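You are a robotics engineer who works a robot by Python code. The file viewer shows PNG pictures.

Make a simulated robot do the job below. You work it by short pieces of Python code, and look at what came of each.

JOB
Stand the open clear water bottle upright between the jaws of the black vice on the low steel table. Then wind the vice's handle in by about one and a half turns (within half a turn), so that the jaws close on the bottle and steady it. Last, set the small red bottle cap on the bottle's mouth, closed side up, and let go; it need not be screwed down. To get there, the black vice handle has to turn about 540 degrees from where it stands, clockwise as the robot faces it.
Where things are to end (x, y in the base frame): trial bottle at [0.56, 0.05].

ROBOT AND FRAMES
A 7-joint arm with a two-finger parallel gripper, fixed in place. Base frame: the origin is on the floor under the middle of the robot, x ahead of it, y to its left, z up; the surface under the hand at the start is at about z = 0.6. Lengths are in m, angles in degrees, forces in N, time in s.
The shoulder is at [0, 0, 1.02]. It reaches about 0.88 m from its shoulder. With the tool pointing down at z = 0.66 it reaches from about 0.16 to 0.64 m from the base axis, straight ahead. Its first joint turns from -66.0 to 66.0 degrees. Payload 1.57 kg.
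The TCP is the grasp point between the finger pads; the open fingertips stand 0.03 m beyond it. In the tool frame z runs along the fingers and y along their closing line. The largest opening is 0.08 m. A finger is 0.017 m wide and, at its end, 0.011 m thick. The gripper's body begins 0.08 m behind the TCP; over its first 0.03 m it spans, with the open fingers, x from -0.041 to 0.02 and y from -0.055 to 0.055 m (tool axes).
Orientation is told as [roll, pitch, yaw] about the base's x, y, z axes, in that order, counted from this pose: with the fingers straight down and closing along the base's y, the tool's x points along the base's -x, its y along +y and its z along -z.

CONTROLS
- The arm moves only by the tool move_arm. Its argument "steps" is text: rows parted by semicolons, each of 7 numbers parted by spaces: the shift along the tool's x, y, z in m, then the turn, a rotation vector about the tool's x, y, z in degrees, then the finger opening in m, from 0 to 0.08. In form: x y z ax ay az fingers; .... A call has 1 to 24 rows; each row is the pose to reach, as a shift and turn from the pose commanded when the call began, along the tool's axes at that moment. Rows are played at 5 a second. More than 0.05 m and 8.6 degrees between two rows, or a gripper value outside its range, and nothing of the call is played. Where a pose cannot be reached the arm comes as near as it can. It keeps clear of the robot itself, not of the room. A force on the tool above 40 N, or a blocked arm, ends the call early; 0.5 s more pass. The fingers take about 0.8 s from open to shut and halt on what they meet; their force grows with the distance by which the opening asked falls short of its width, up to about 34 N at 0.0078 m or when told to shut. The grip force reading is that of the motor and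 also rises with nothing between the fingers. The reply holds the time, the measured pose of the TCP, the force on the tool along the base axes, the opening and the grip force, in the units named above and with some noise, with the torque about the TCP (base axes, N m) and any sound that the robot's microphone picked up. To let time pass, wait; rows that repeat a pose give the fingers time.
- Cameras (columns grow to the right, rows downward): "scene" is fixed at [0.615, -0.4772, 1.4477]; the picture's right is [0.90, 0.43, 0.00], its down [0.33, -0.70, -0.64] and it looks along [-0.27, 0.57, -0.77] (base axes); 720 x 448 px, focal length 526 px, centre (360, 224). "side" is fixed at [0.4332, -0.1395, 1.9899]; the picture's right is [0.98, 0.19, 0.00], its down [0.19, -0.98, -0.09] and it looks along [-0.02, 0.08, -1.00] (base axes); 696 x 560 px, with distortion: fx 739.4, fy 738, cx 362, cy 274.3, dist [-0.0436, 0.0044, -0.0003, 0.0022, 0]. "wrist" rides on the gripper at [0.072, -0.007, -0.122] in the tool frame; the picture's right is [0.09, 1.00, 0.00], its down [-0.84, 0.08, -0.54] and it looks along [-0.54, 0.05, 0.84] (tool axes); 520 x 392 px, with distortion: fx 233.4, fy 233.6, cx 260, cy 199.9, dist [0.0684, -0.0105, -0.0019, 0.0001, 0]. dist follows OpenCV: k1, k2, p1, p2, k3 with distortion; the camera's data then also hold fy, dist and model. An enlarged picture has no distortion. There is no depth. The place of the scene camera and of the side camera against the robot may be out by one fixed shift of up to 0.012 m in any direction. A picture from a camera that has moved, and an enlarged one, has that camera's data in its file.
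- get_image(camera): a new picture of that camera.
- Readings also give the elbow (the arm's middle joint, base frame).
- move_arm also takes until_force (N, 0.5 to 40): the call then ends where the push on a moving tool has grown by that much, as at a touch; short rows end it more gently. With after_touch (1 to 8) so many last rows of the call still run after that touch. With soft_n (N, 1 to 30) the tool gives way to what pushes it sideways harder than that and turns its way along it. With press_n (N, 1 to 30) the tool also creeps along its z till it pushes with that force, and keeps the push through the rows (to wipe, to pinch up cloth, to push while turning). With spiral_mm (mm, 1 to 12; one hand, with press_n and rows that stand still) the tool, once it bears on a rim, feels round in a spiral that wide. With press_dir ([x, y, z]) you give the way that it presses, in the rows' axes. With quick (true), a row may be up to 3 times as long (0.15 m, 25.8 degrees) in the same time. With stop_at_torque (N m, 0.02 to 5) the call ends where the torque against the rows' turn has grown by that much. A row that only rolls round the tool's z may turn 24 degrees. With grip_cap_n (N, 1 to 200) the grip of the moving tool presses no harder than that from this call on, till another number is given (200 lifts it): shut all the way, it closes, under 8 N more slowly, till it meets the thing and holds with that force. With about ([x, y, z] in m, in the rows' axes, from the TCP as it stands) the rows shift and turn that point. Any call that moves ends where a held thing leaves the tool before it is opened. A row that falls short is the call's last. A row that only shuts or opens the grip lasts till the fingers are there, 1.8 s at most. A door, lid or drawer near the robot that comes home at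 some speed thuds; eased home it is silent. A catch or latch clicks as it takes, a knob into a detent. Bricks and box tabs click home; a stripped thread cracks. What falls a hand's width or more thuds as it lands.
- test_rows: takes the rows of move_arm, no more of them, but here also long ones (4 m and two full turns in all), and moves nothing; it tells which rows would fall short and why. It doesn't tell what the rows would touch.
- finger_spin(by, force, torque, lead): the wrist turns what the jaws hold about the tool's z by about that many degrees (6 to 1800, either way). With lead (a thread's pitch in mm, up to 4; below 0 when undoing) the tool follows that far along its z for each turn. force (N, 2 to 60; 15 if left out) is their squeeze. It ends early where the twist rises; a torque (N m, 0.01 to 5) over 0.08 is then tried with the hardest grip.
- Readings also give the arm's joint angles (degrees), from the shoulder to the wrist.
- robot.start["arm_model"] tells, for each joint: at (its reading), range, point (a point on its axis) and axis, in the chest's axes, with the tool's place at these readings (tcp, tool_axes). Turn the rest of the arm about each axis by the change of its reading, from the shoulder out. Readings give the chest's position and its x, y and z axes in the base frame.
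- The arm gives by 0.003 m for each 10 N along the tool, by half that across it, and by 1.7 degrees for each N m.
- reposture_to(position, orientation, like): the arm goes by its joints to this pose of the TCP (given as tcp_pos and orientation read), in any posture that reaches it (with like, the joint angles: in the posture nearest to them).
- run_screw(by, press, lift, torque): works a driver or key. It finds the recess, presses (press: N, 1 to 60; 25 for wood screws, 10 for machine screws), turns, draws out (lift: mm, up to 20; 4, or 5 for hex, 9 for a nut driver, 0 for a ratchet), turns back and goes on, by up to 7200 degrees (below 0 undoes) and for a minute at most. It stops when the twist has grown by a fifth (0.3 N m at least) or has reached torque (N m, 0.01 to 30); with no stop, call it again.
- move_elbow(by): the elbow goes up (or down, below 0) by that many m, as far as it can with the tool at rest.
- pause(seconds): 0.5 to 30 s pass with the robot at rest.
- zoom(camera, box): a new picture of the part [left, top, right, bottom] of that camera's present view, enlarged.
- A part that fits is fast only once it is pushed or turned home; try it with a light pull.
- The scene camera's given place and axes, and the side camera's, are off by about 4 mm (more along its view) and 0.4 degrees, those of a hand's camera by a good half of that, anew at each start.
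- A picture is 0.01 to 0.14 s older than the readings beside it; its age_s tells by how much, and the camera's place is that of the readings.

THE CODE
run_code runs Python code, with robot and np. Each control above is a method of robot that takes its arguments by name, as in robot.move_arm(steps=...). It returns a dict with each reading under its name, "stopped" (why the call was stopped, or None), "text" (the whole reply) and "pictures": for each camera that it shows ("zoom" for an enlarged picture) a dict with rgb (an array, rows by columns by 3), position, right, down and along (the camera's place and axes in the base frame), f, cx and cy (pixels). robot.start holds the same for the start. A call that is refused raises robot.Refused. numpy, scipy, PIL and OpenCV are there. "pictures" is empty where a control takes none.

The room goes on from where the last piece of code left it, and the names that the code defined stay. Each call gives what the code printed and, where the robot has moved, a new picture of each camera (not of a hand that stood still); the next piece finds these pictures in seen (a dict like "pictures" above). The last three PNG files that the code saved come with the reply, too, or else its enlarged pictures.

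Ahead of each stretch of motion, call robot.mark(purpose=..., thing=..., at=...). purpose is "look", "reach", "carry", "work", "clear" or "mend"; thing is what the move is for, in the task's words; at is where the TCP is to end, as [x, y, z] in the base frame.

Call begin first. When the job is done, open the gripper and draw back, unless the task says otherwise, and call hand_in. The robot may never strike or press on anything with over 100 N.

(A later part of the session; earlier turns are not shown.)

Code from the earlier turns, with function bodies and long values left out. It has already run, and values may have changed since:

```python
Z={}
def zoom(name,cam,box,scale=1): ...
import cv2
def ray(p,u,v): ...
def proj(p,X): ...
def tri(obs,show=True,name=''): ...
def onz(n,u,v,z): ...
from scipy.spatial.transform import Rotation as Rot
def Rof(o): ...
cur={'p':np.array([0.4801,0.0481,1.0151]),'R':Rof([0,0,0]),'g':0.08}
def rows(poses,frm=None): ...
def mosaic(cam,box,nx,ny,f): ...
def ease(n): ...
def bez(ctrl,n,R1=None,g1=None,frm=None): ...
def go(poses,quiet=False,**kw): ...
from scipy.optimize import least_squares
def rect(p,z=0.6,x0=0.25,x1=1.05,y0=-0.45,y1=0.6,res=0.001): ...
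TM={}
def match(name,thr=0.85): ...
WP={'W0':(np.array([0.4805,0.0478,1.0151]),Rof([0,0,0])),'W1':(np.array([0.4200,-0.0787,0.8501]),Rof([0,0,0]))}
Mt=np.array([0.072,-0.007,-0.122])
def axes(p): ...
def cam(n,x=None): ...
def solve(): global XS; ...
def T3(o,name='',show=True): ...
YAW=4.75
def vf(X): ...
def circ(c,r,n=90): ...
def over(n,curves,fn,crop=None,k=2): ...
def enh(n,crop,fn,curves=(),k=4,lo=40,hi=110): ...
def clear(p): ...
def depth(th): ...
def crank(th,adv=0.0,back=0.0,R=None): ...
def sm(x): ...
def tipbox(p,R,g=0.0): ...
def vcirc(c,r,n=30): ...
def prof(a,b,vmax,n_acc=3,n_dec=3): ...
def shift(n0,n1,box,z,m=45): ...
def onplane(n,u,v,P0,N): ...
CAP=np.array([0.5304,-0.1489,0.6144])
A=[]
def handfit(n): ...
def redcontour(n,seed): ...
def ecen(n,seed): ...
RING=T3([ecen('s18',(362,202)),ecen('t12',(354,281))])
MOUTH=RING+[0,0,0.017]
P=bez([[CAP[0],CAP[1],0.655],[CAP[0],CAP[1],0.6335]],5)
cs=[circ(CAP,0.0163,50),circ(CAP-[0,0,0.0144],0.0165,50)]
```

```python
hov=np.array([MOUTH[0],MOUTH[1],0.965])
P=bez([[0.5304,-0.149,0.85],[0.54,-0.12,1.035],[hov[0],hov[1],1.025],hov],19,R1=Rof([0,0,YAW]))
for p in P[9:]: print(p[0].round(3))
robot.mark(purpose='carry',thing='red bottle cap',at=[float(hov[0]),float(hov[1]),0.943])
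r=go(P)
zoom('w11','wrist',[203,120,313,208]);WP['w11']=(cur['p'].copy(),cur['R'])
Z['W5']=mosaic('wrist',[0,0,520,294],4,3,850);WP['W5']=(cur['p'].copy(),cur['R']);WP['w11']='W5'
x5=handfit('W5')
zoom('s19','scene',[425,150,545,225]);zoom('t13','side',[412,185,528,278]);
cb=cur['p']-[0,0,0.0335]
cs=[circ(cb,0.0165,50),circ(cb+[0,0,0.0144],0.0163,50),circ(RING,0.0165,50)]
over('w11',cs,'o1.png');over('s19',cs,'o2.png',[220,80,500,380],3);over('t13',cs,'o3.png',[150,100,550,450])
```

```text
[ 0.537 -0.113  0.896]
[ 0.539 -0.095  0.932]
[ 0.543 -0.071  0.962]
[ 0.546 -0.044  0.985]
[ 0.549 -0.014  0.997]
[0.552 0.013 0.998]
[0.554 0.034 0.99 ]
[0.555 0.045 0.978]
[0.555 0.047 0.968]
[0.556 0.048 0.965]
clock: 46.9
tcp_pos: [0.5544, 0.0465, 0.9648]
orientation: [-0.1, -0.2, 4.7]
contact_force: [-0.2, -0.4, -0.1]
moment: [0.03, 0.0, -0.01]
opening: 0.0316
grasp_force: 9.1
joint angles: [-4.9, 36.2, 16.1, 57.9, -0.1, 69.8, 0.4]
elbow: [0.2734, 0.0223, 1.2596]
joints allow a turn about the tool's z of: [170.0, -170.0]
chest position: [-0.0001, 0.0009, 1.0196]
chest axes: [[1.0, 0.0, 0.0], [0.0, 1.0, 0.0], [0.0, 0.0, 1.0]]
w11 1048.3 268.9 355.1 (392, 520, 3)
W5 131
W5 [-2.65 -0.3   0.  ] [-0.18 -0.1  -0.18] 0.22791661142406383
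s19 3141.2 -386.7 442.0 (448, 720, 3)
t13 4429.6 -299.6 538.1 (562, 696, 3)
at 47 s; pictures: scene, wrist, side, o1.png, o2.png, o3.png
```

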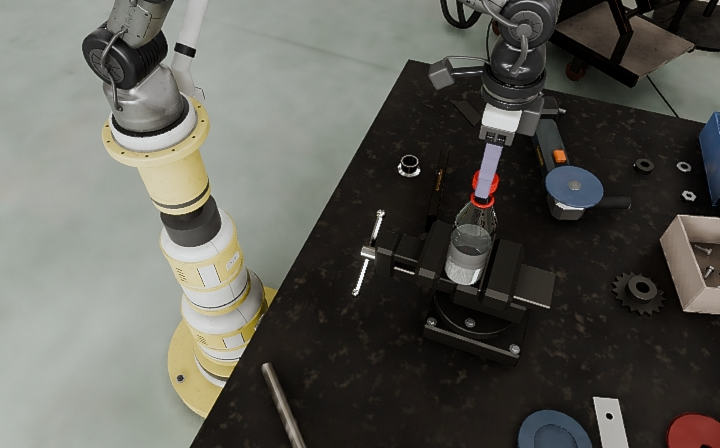

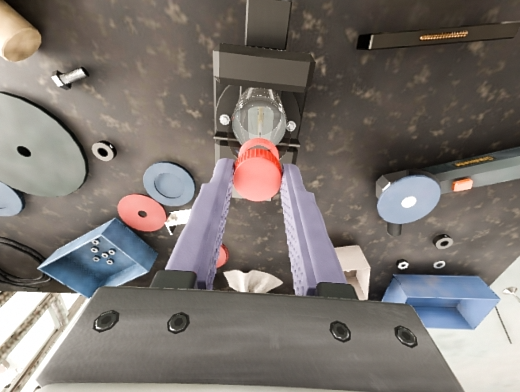

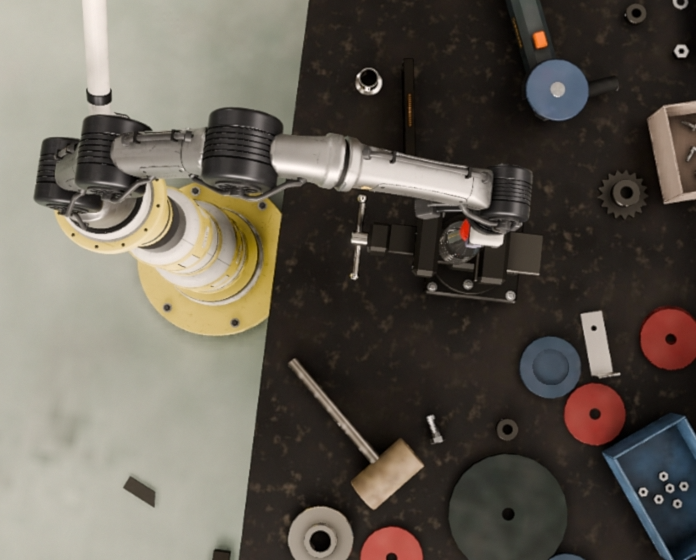

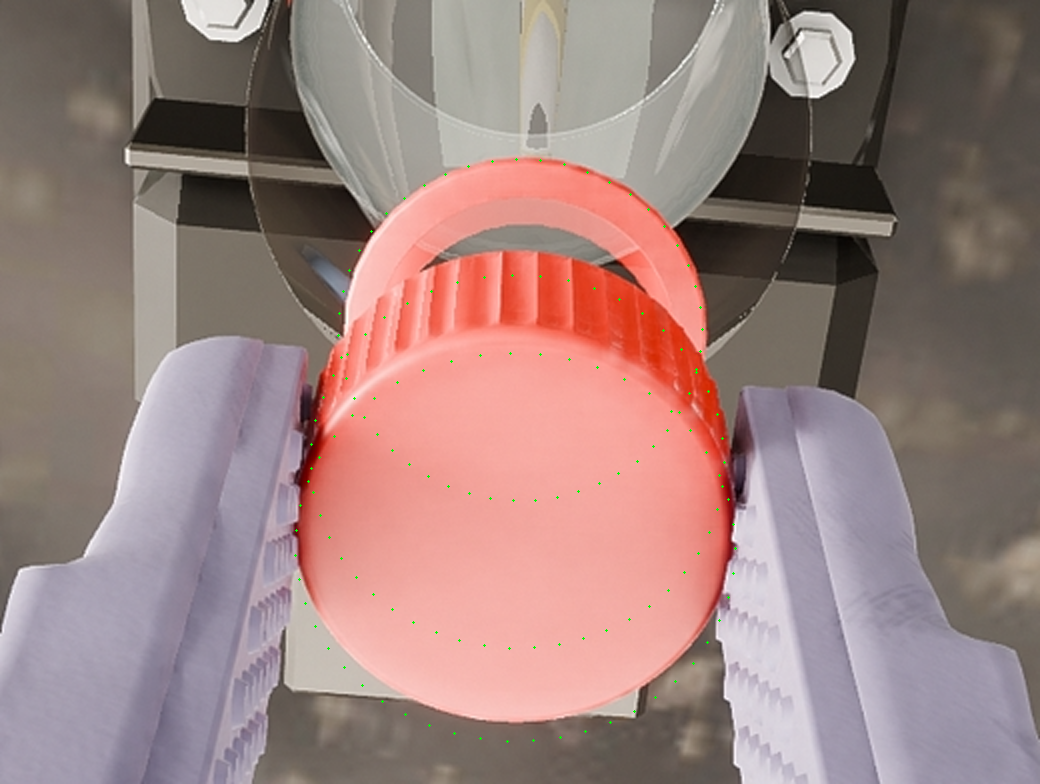

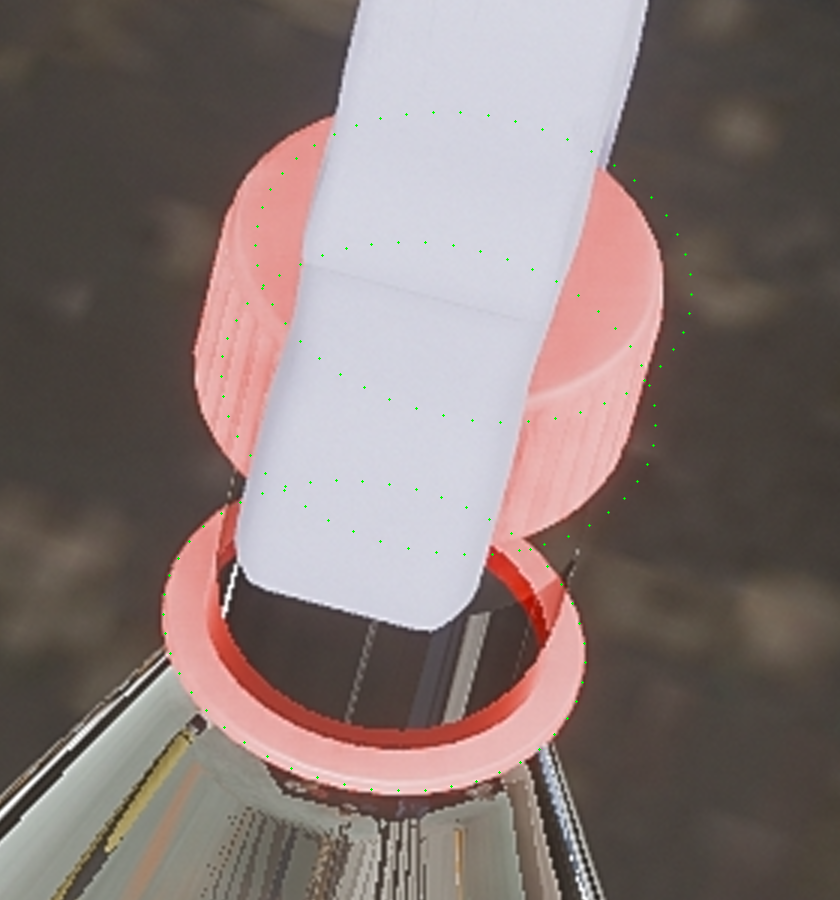

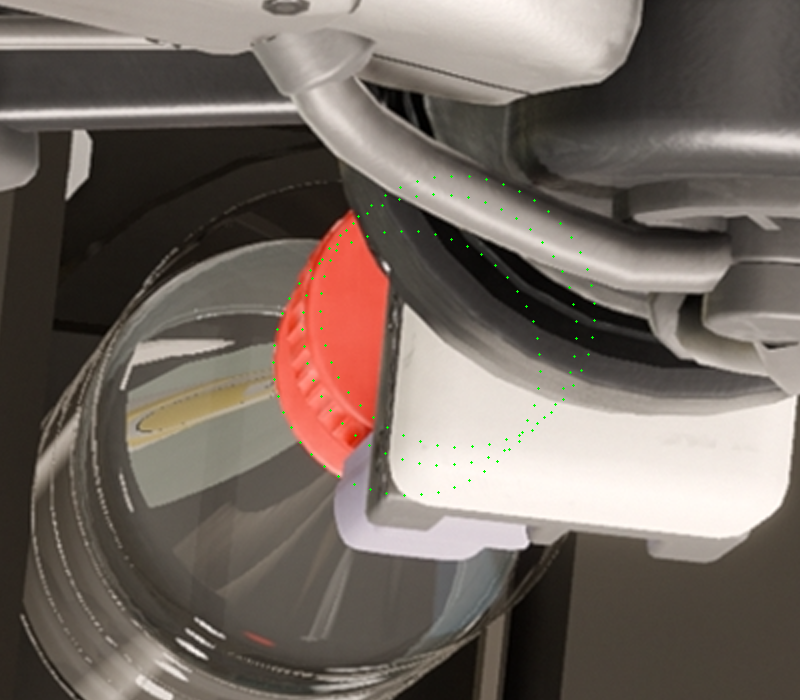

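```python
cur['p']=cur['p']+[-0.0022,-0.0002,0]
P=bez([[hov[0],hov[1],0.962],[hov[0],hov[1],0.9575]],3)
r=go(P)
def check(tag):
    zoom('w'+tag,'wrist',[203,120,313,208])
    Z['W'+tag]=mosaic('wrist',[0,0,520,294],4,3,850);WP['W'+tag]=(cur['p'].copy(),cur['R']);WP['w'+tag]='W'+tag
    handfit('W'+tag)
    zoom('s'+tag,'scene',[425,150,545,225])
    cb=np.array([MOUTH[0],MOUTH[1],cur['p'][2]-0.0335])
    cs=[circ(cb,0.0165,50),circ(cb+[0,0,0.0144],0.0163,50),circ(RING,0.0165,50)]
    over('w'+tag,cs,'o1.png');over('s'+tag,cs,'o2.png',[220,80,500,380],3)
check('20')
```

```text
clock: 47.8
tcp_pos: [0.5554, 0.0464, 0.9582]
orientation: [-0.1, -0.2, 4.7]
contact_force: [0.6, 0.0, 0.4]
moment: [-0.01, 0.0, -0.01]
opening: 0.0316
grasp_force: 9.4
joint angles: [-4.8, 36.9, 16.4, 57.8, -0.1, 68.9, 0.3]
elbow: [0.2744, 0.0219, 1.2532]
joints allow a turn about the tool's z of: [170.0, -170.0]
chest position: [-0.0001, 0.0009, 1.0196]
chest axes: [[1.0, 0.0, 0.0], [0.0, 1.0, 0.0], [0.0, 0.0, 1.0]]
w20 1048.3 268.9 355.1 (392, 520, 3)
W20 129
W20 [-0.66 -1.02 -0.01] [-0.14 -0.09 -0.18] 0.22335905563628397
s20 3141.2 -386.7 442.0 (448, 720, 3)
at 48 s; pictures: scene, wrist, side, s20.png, o1.png, o2.png
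```

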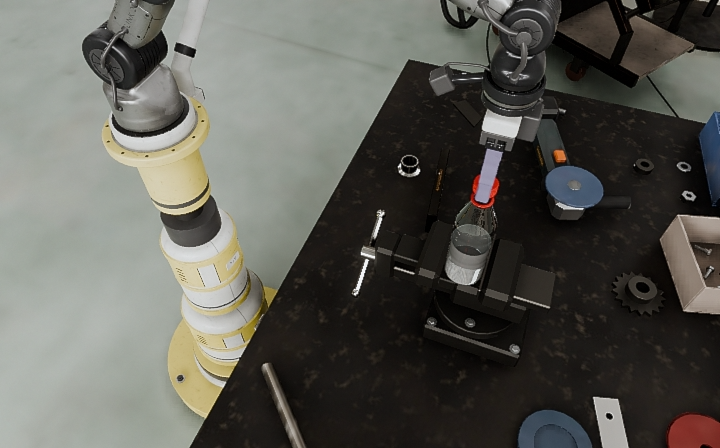

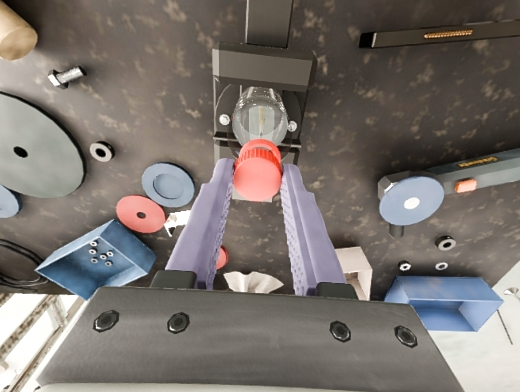

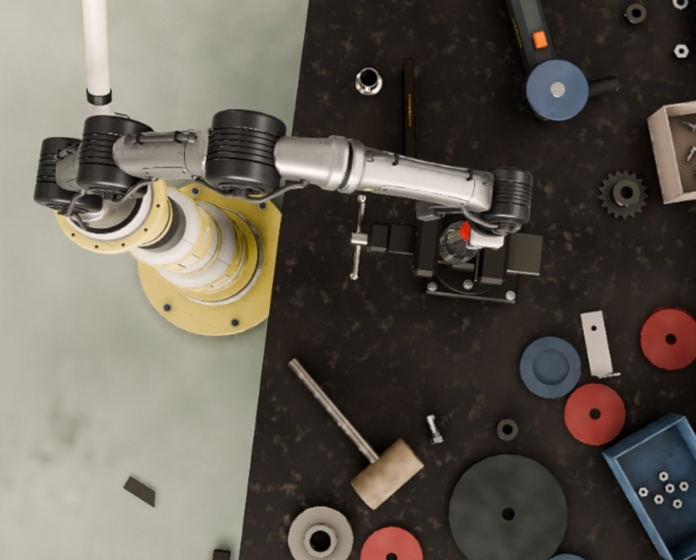

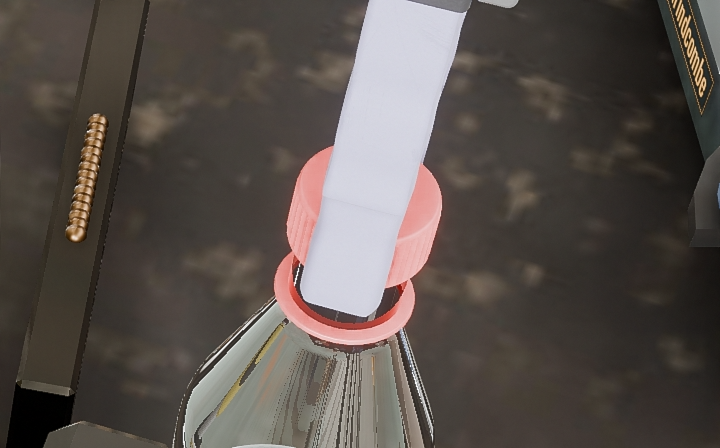

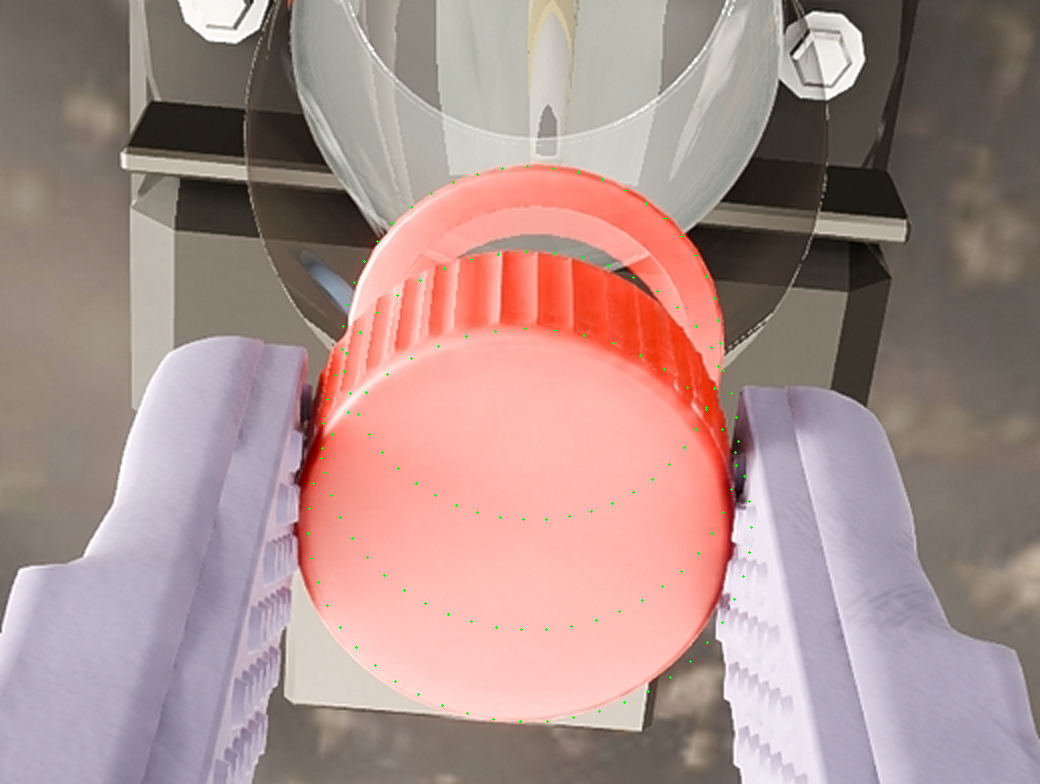

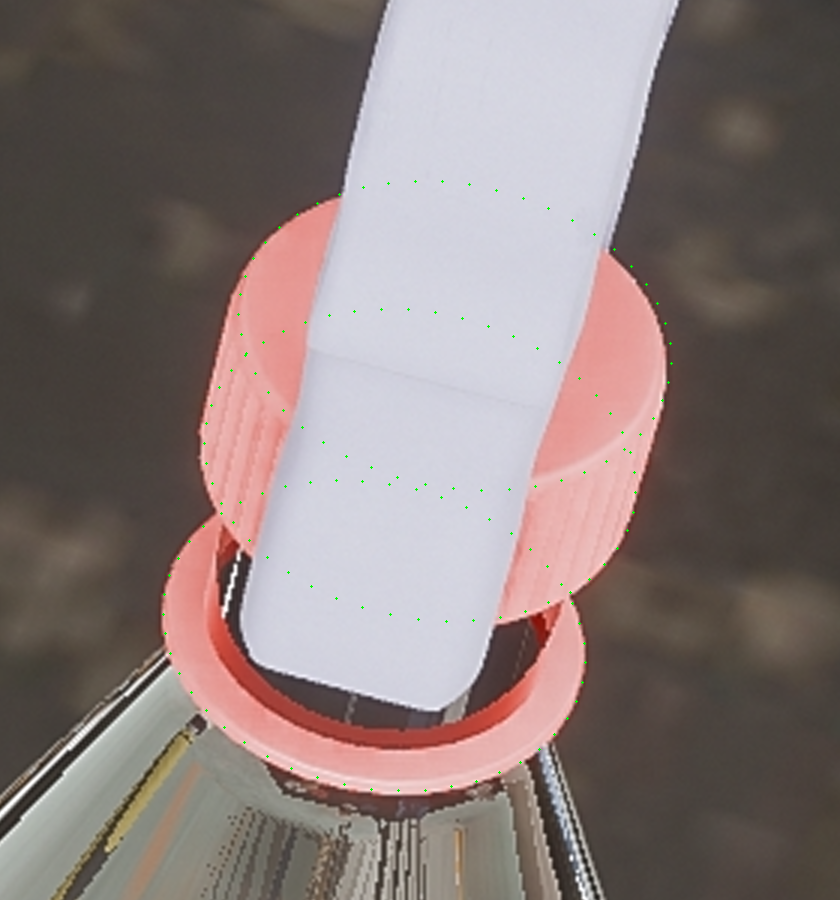

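```python
cur['p']=cur['p']+[-0.0002,-0.0009,0]
zs=[0.9568,0.956,0.9545,0.953,0.951,0.949,0.947,0.9455,0.944,0.943,0.942,0.941,0.940,0.939]
P=[(np.array([hov[0],hov[1],z]),cur['R'],0.0) for z in zs]
Rk=cur['R']
r=go(P,until_force=2.5)
cur.update(p=np.array([hov[0],hov[1],cur['p'][2]]),R=Rk)
check('21')
```

```text
clock: 49.2
tcp_pos: [0.5569, 0.0469, 0.9555]
orientation: [-0.1, -0.1, 4.7]
contact_force: [0.6, 0.3, 0.8]
moment: [0.01, 0.01, -0.03]
opening: 0.0316
grasp_force: 9.8
joint angles: [-4.9, 37.2, 16.4, 57.5, -0.1, 68.8, 0.3]
elbow: [0.2772, 0.0225, 1.2568]
joints allow a turn about the tool's z of: [170.0, -170.0]
chest position: [-0.0001, 0.0009, 1.0196]
chest axes: [[1.0, 0.0, 0.0], [0.0, 1.0, 0.0], [0.0, 0.0, 1.0]]
stopped in row 4: the force on the tool changed by as much as was asked; the commanded pose now lies on the row's line, as far along as the tool got
w21 1048.3 268.9 355.1 (392, 520, 3)
W21 126
W21 [ 0.8  -0.5  -1.02] [-0.14 -0.06 -0.17] 0.24277683763151411
s21 3141.2 -386.7 442.0 (448, 720, 3)
at 49 s; pictures: scene, wrist, side, s21.png, o1.png, o2.png
```

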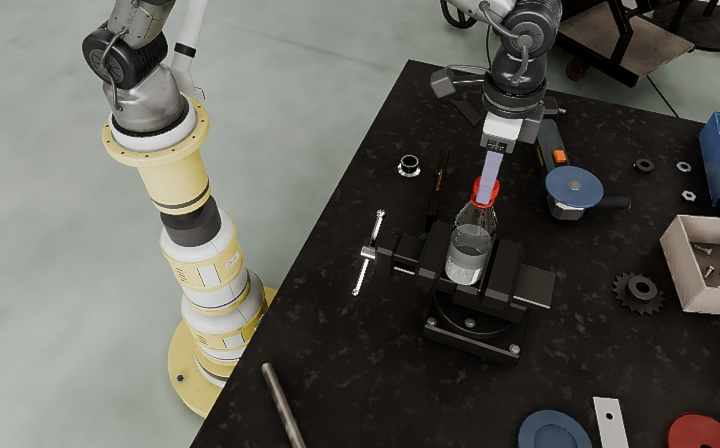

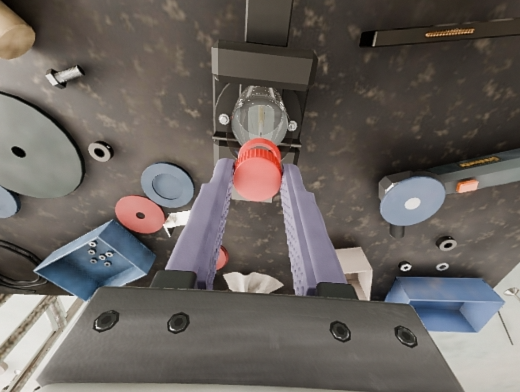

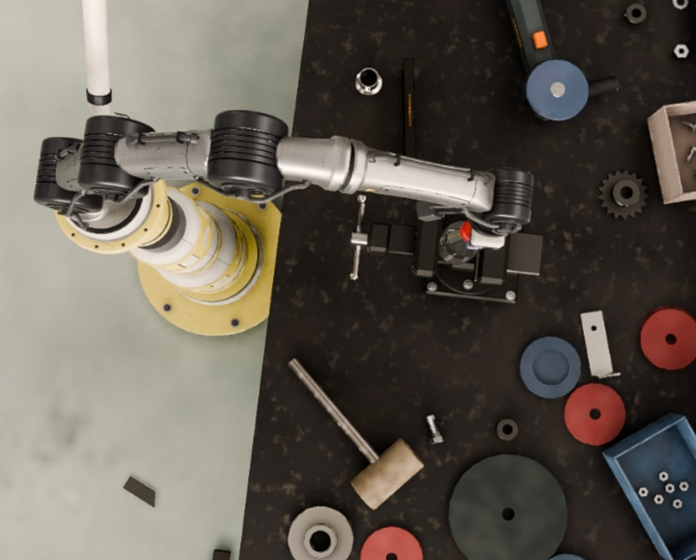

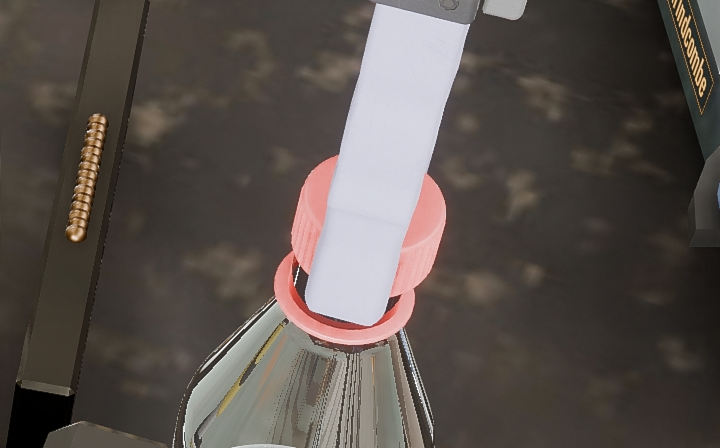

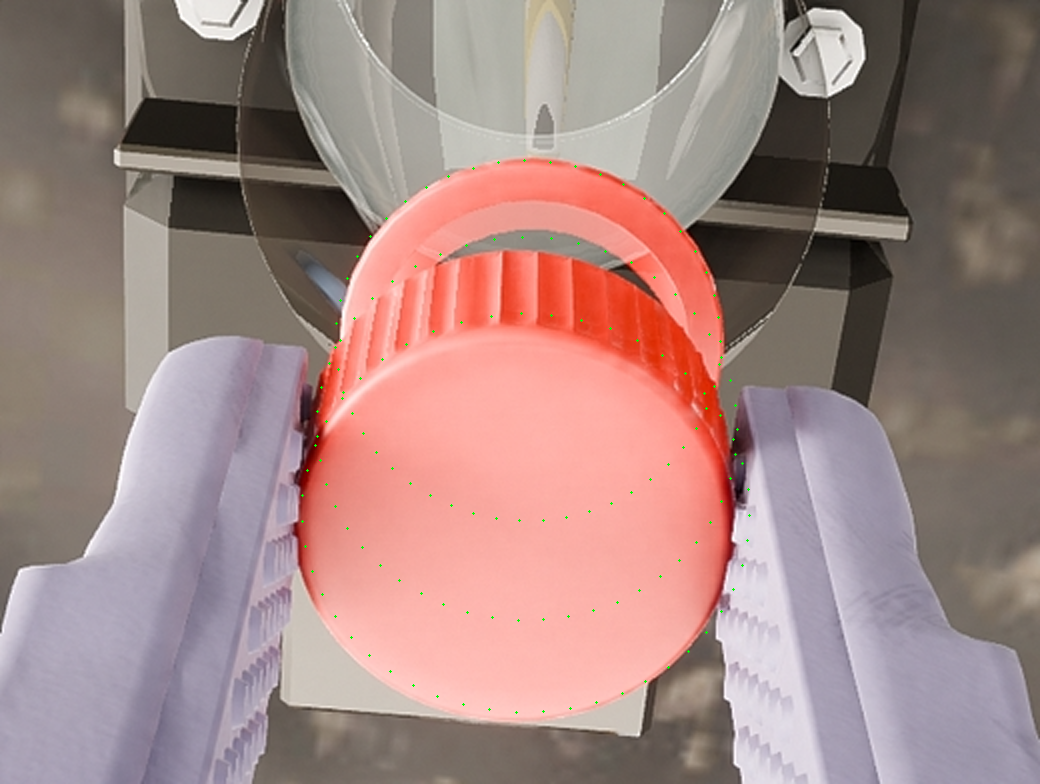

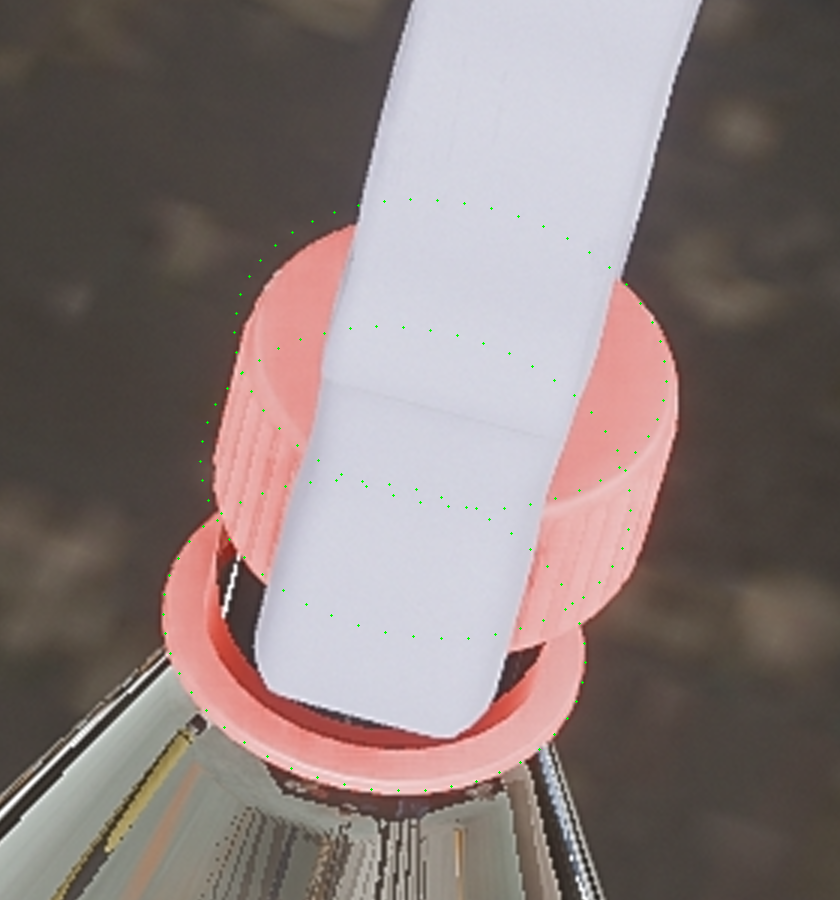

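```python
p0=cur['p'].copy();dd=np.array([-0.0014,0.0005,0])
P=[(p0+dd*t,cur['R'],0.0) for t in(0.35,0.7,1,1,1,1,1,1)]
r=go(P,press_n=2)
cur.update(p=np.array([hov[0],hov[1],r['tcp_pos'][2]]),R=Rk)
check('22')
```

```text
clock: 51.1
tcp_pos: [0.5552, 0.0469, 0.9516]
orientation: [-0.1, -0.2, 4.7]
contact_force: [-0.4, 0.5, 0.3]
mean force: [0.08, 0.07, 0.0]
moment: [0.01, 0.02, -0.01]
opening: 0.0316
grasp_force: 10.0
joint angles: [-4.9, 37.0, 16.8, 58.1, -0.1, 68.0, 0.4]
elbow: [0.2766, 0.0244, 1.2545]
joints allow a turn about the tool's z of: [170.0, -170.0]
chest position: [-0.0001, 0.0009, 1.0196]
chest axes: [[1.0, 0.0, 0.0], [0.0, 1.0, 0.0], [0.0, 0.0, 1.0]]
w22 1048.3 268.9 355.1 (392, 520, 3)
W22 127
W22 [-0.58 -0.08 -0.8 ] [-0.14 -0.1  -0.17] 0.23888297094385638
s22 3141.2 -386.7 442.0 (448, 720, 3)
at 51 s; pictures: scene, wrist, side, s22.png, o1.png, o2.png
```

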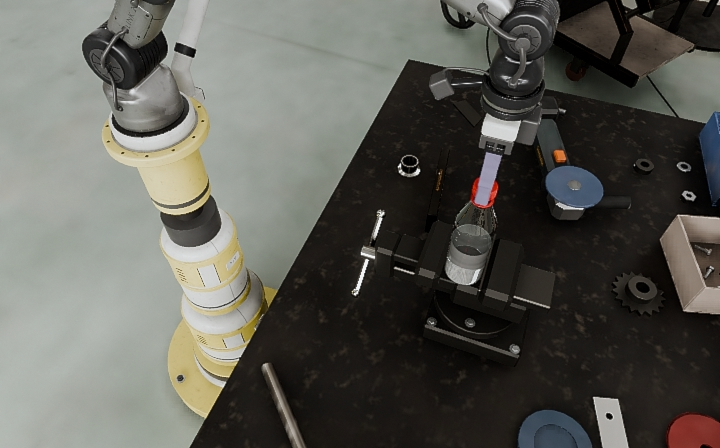

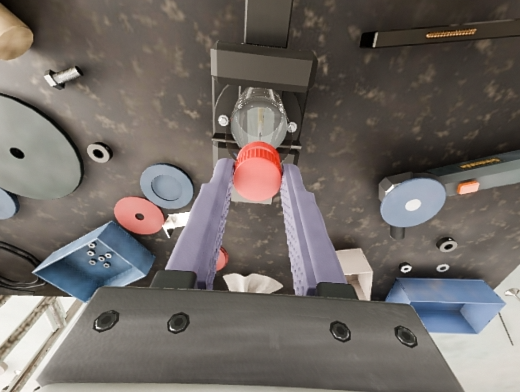

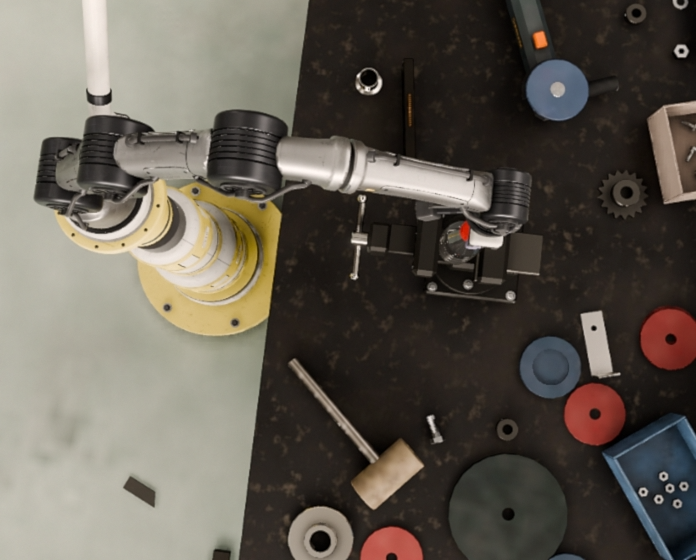

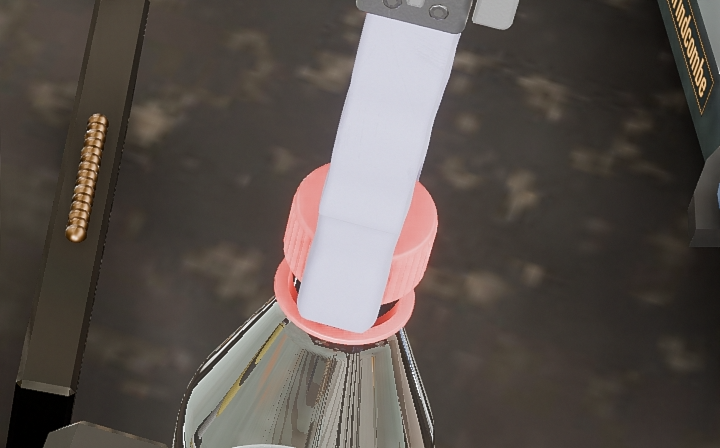

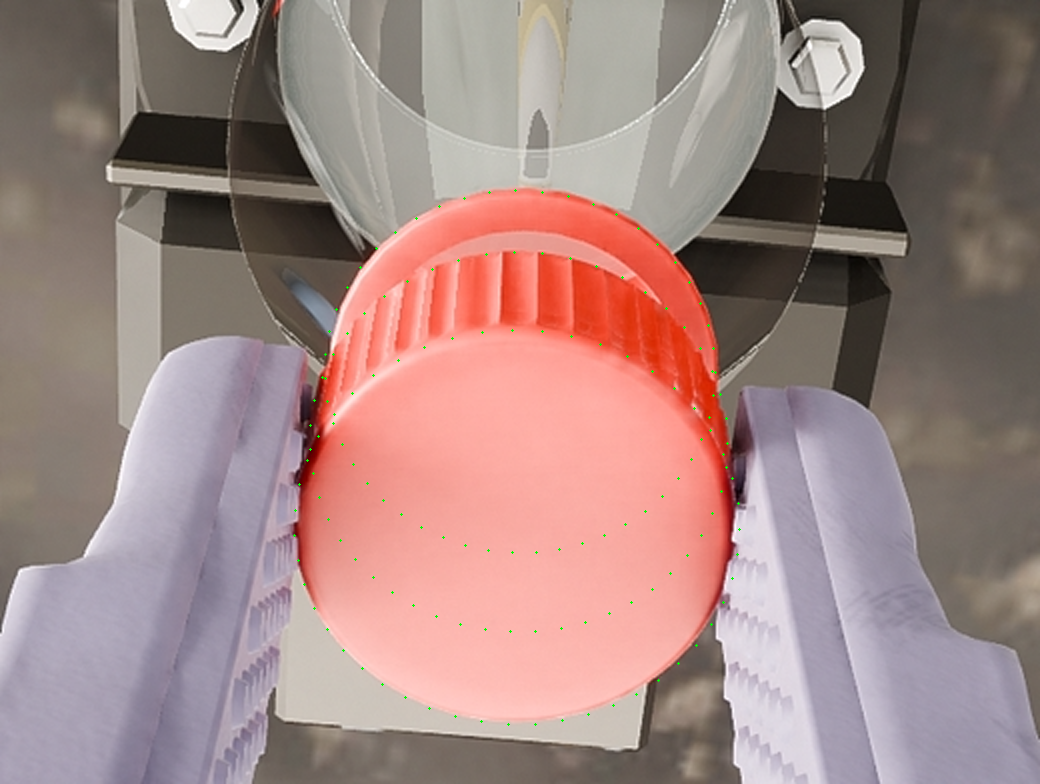

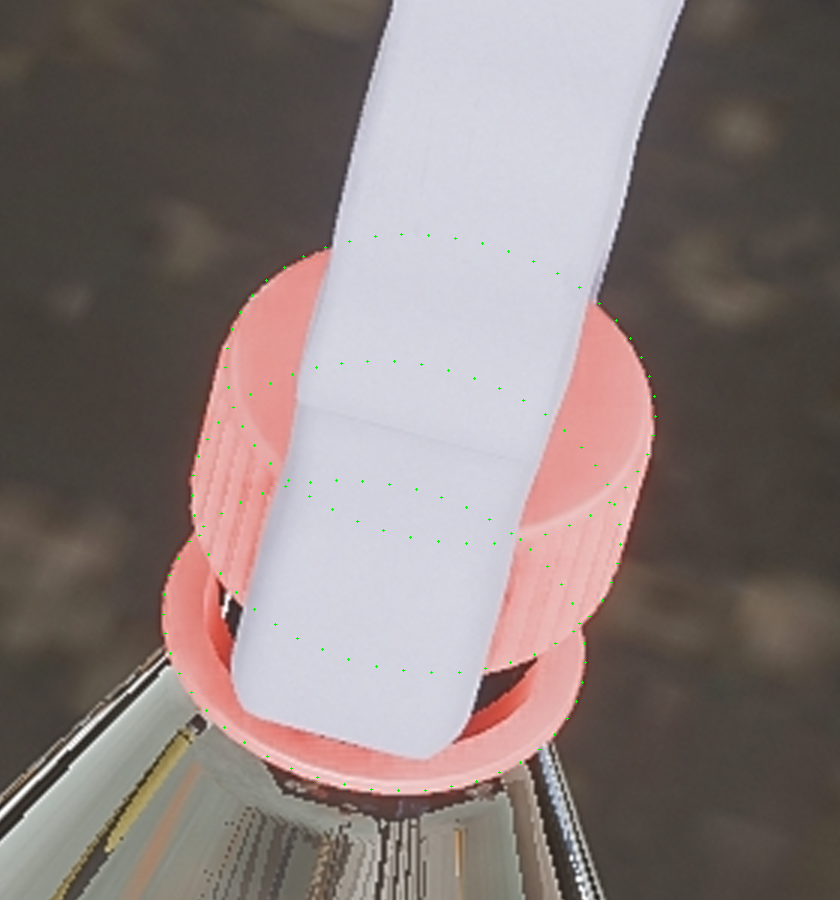

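```python
zs=[0.950,0.948,0.946,0.9445,0.9432,0.942,0.941,0.940,0.939,0.938]
P=[(np.array([hov[0],hov[1],z]),cur['R'],0.0) for z in zs]
r=go(P,until_force=3)
cur.update(p=np.array([hov[0],hov[1],r['tcp_pos'][2]]),R=Rk)
check('23')
```

```text
clock: 52.4
tcp_pos: [0.5552, 0.0475, 0.9459]
orientation: [-0.1, -0.1, 4.6]
contact_force: [1.0, 0.4, 0.6]
moment: [0.01, -0.02, 0.0]
opening: 0.0316
grasp_force: 9.8
joint angles: [-4.9, 37.2, 17.2, 58.3, -0.1, 67.3, 0.5]
elbow: [0.2758, 0.0275, 1.2551]
joints allow a turn about the tool's z of: [170.0, -170.0]
chest position: [-0.0001, 0.0009, 1.0196]
chest axes: [[1.0, 0.0, 0.0], [0.0, 1.0, 0.0], [0.0, 0.0, 1.0]]
stopped in row 4: the force on the tool changed by as much as was asked; the commanded pose now lies on the row's line, as far along as the tool got
w23 1048.3 268.9 355.1 (392, 520, 3)
W23 124
W23 [-0.59  0.14 -0.89] [-0.13 -0.04 -0.22] 0.2314603235826748
s23 3141.2 -386.7 442.0 (448, 720, 3)
at 52 s; pictures: scene, wrist, side, s23.png, o1.png, o2.png
```

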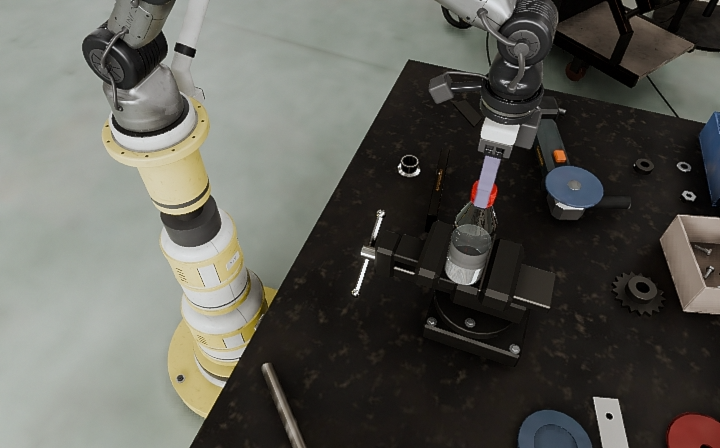

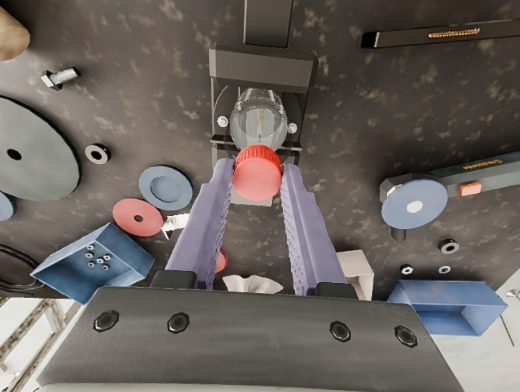

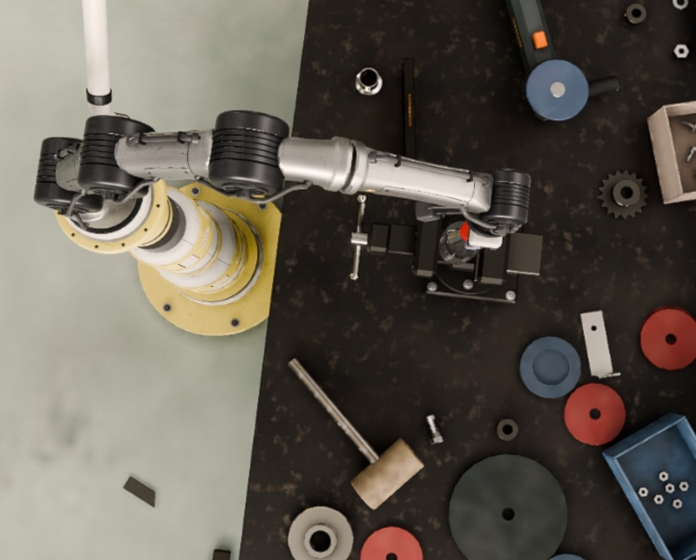

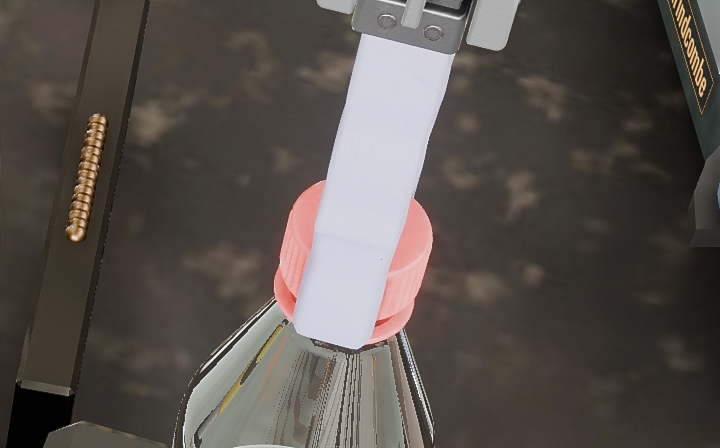

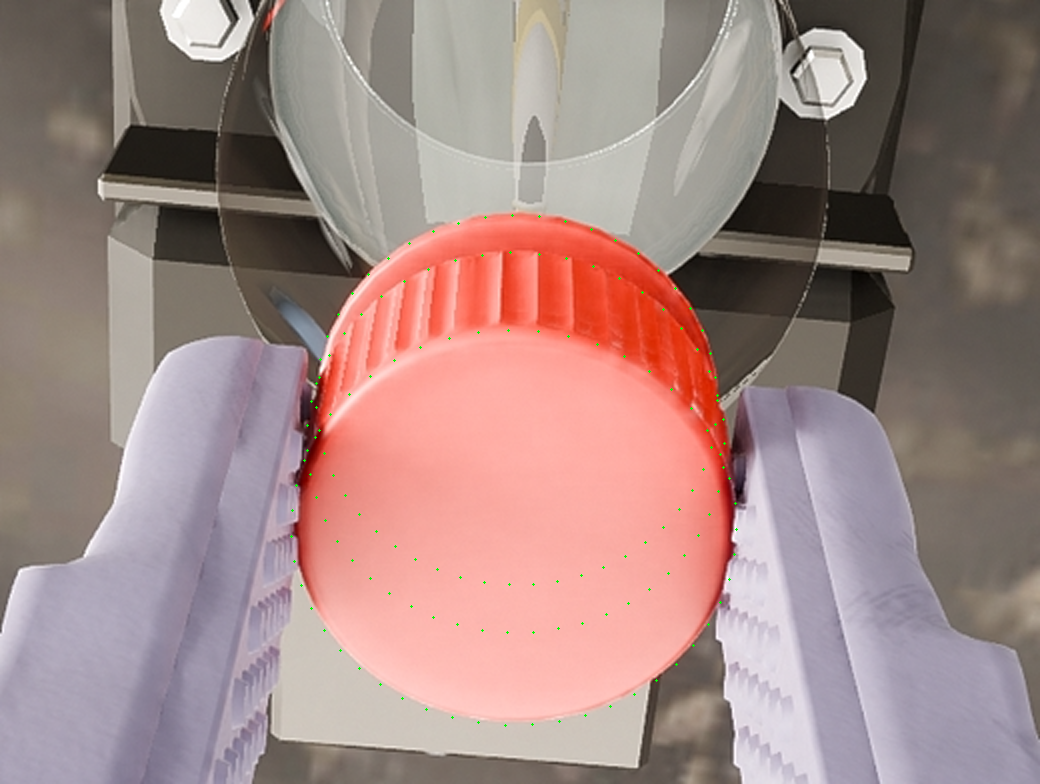

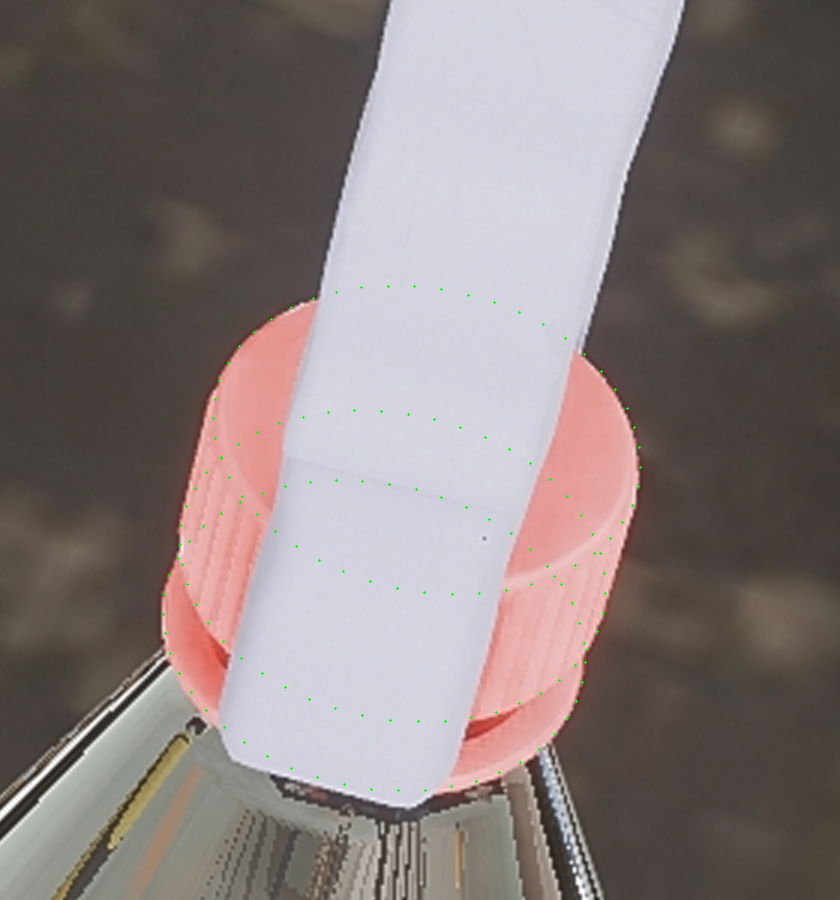

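```python
end=np.array([0.49,0.042,1.04])
robot.mark(purpose='clear',thing='red bottle cap',at=end.tolist())
P=[(cur['p'].copy(),cur['R'],0.08)]+bez([cur['p']+[0,0,0.07],end],8,g1=0.08)
r=go(P)
zoom('s24','scene',[425,150,545,225]);zoom('s25','scene',[320,165,570,370]);zoom('t14','side',[395,190,550,310])
cb=np.array([MOUTH[0],MOUTH[1],0.912])
over('s24',[circ(cb,0.0165,50),circ(cb+[0,0,0.0144],0.0163,50),circ(RING,0.0165,50)],'o2.png',[220,100,500,400],3)
print('jaw',shift('t4','t14',[48,350,150,400],0.768))
```

```text
clock: 55.0
tcp_pos: [0.488, 0.0428, 1.0401]
orientation: [-0.1, 0.0, 5.0]
contact_force: [0.2, -0.4, -0.2]
moment: [0.02, -0.02, -0.01]
opening: 0.0799
grasp_force: 0.2
joint angles: [-5.0, 21.3, 16.9, 69.0, -0.1, 72.7, 0.1]
elbow: [0.204, 0.0172, 1.3182]
joints allow a turn about the tool's z of: [170.0, -170.0]
chest position: [-0.0001, 0.0009, 1.0196]
chest axes: [[1.0, 0.0, 0.0], [0.0, 1.0, 0.0], [0.0, 0.0, 1.0]]
s24 3141.2 -386.7 442.0 (448, 720, 3)
s25 1149.2 174.2 128.9 (448, 720, 3)
t14 3313.7 -148.1 390.2 (562, 696, 3)
jaw (np.float64(9.39), np.float64(-0.02), 0.98)
at 55 s; pictures: scene, wrist, side, s25.png, t14.png, o2.png
```

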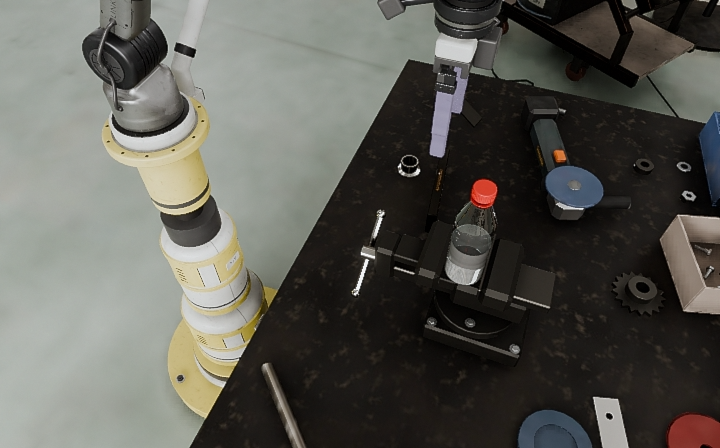

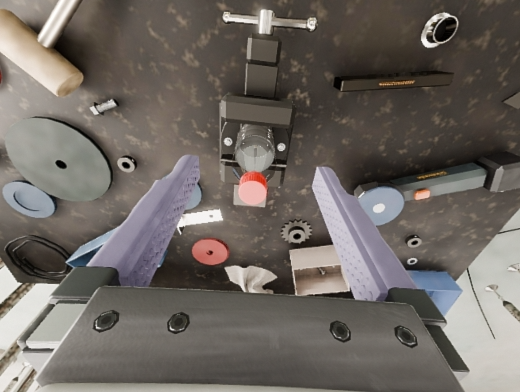

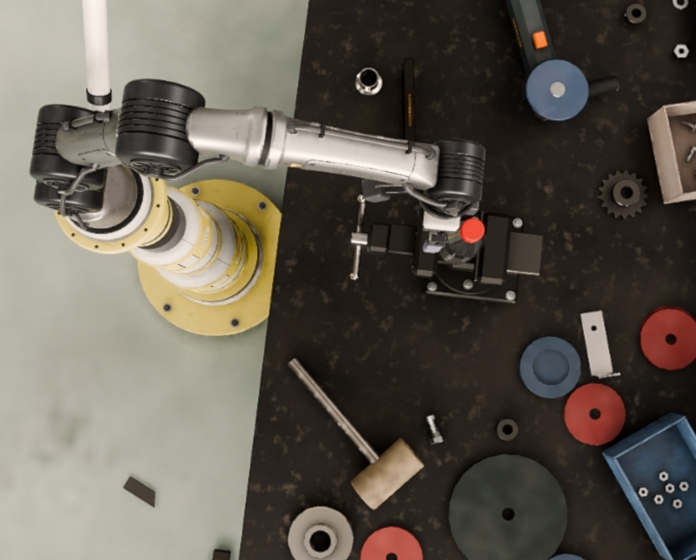

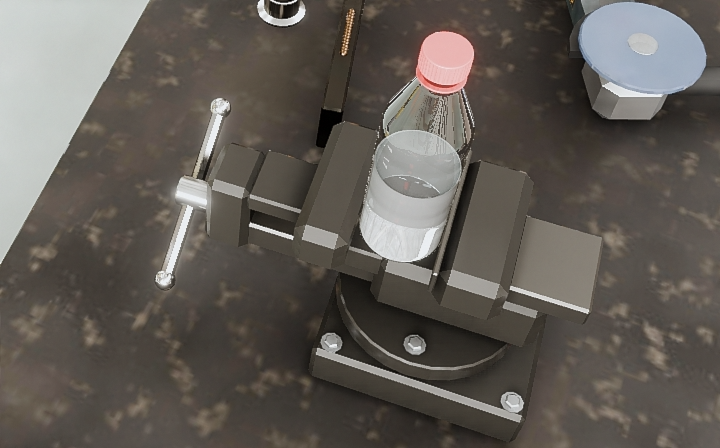

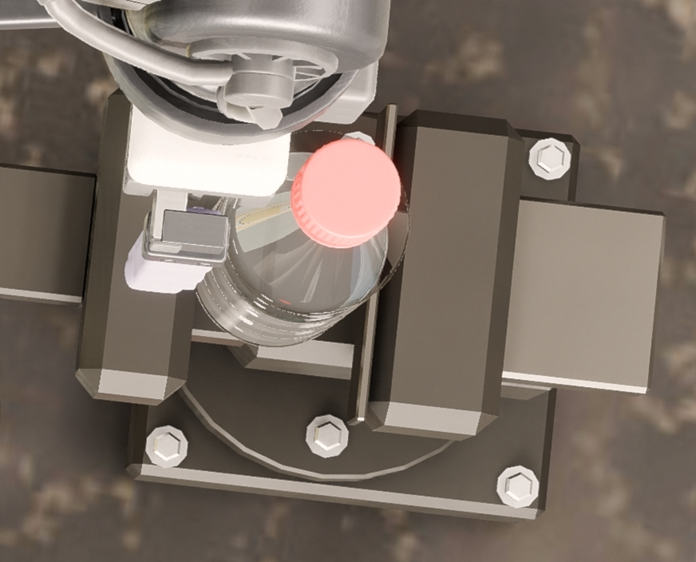

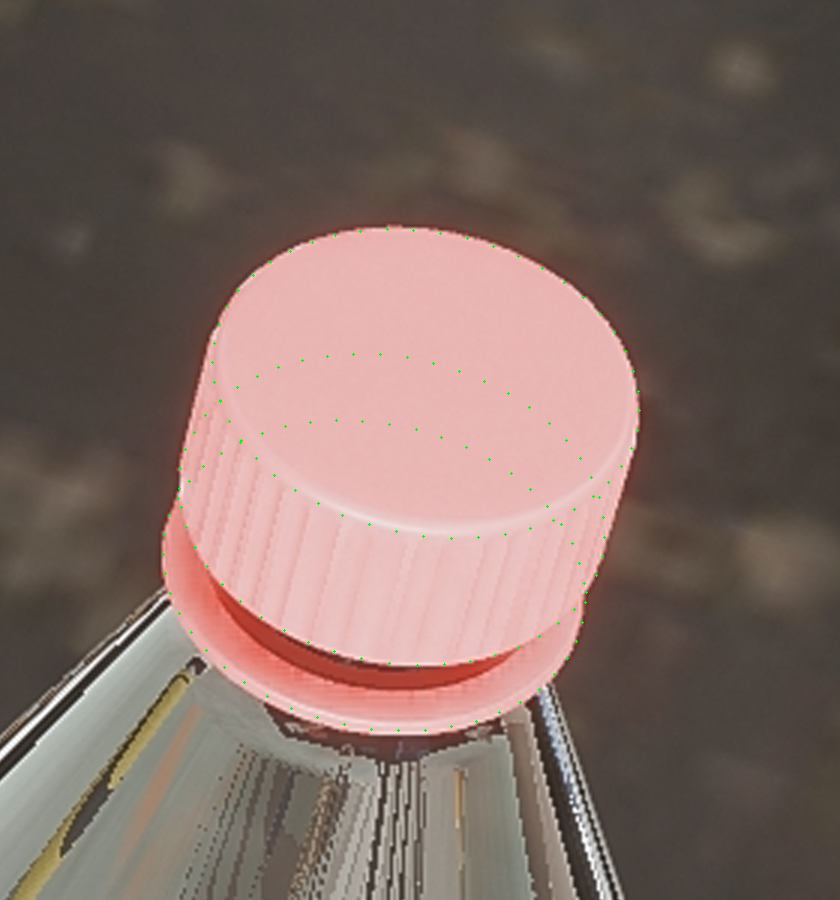

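Request:
hand_in()

```text
Handed in.
```

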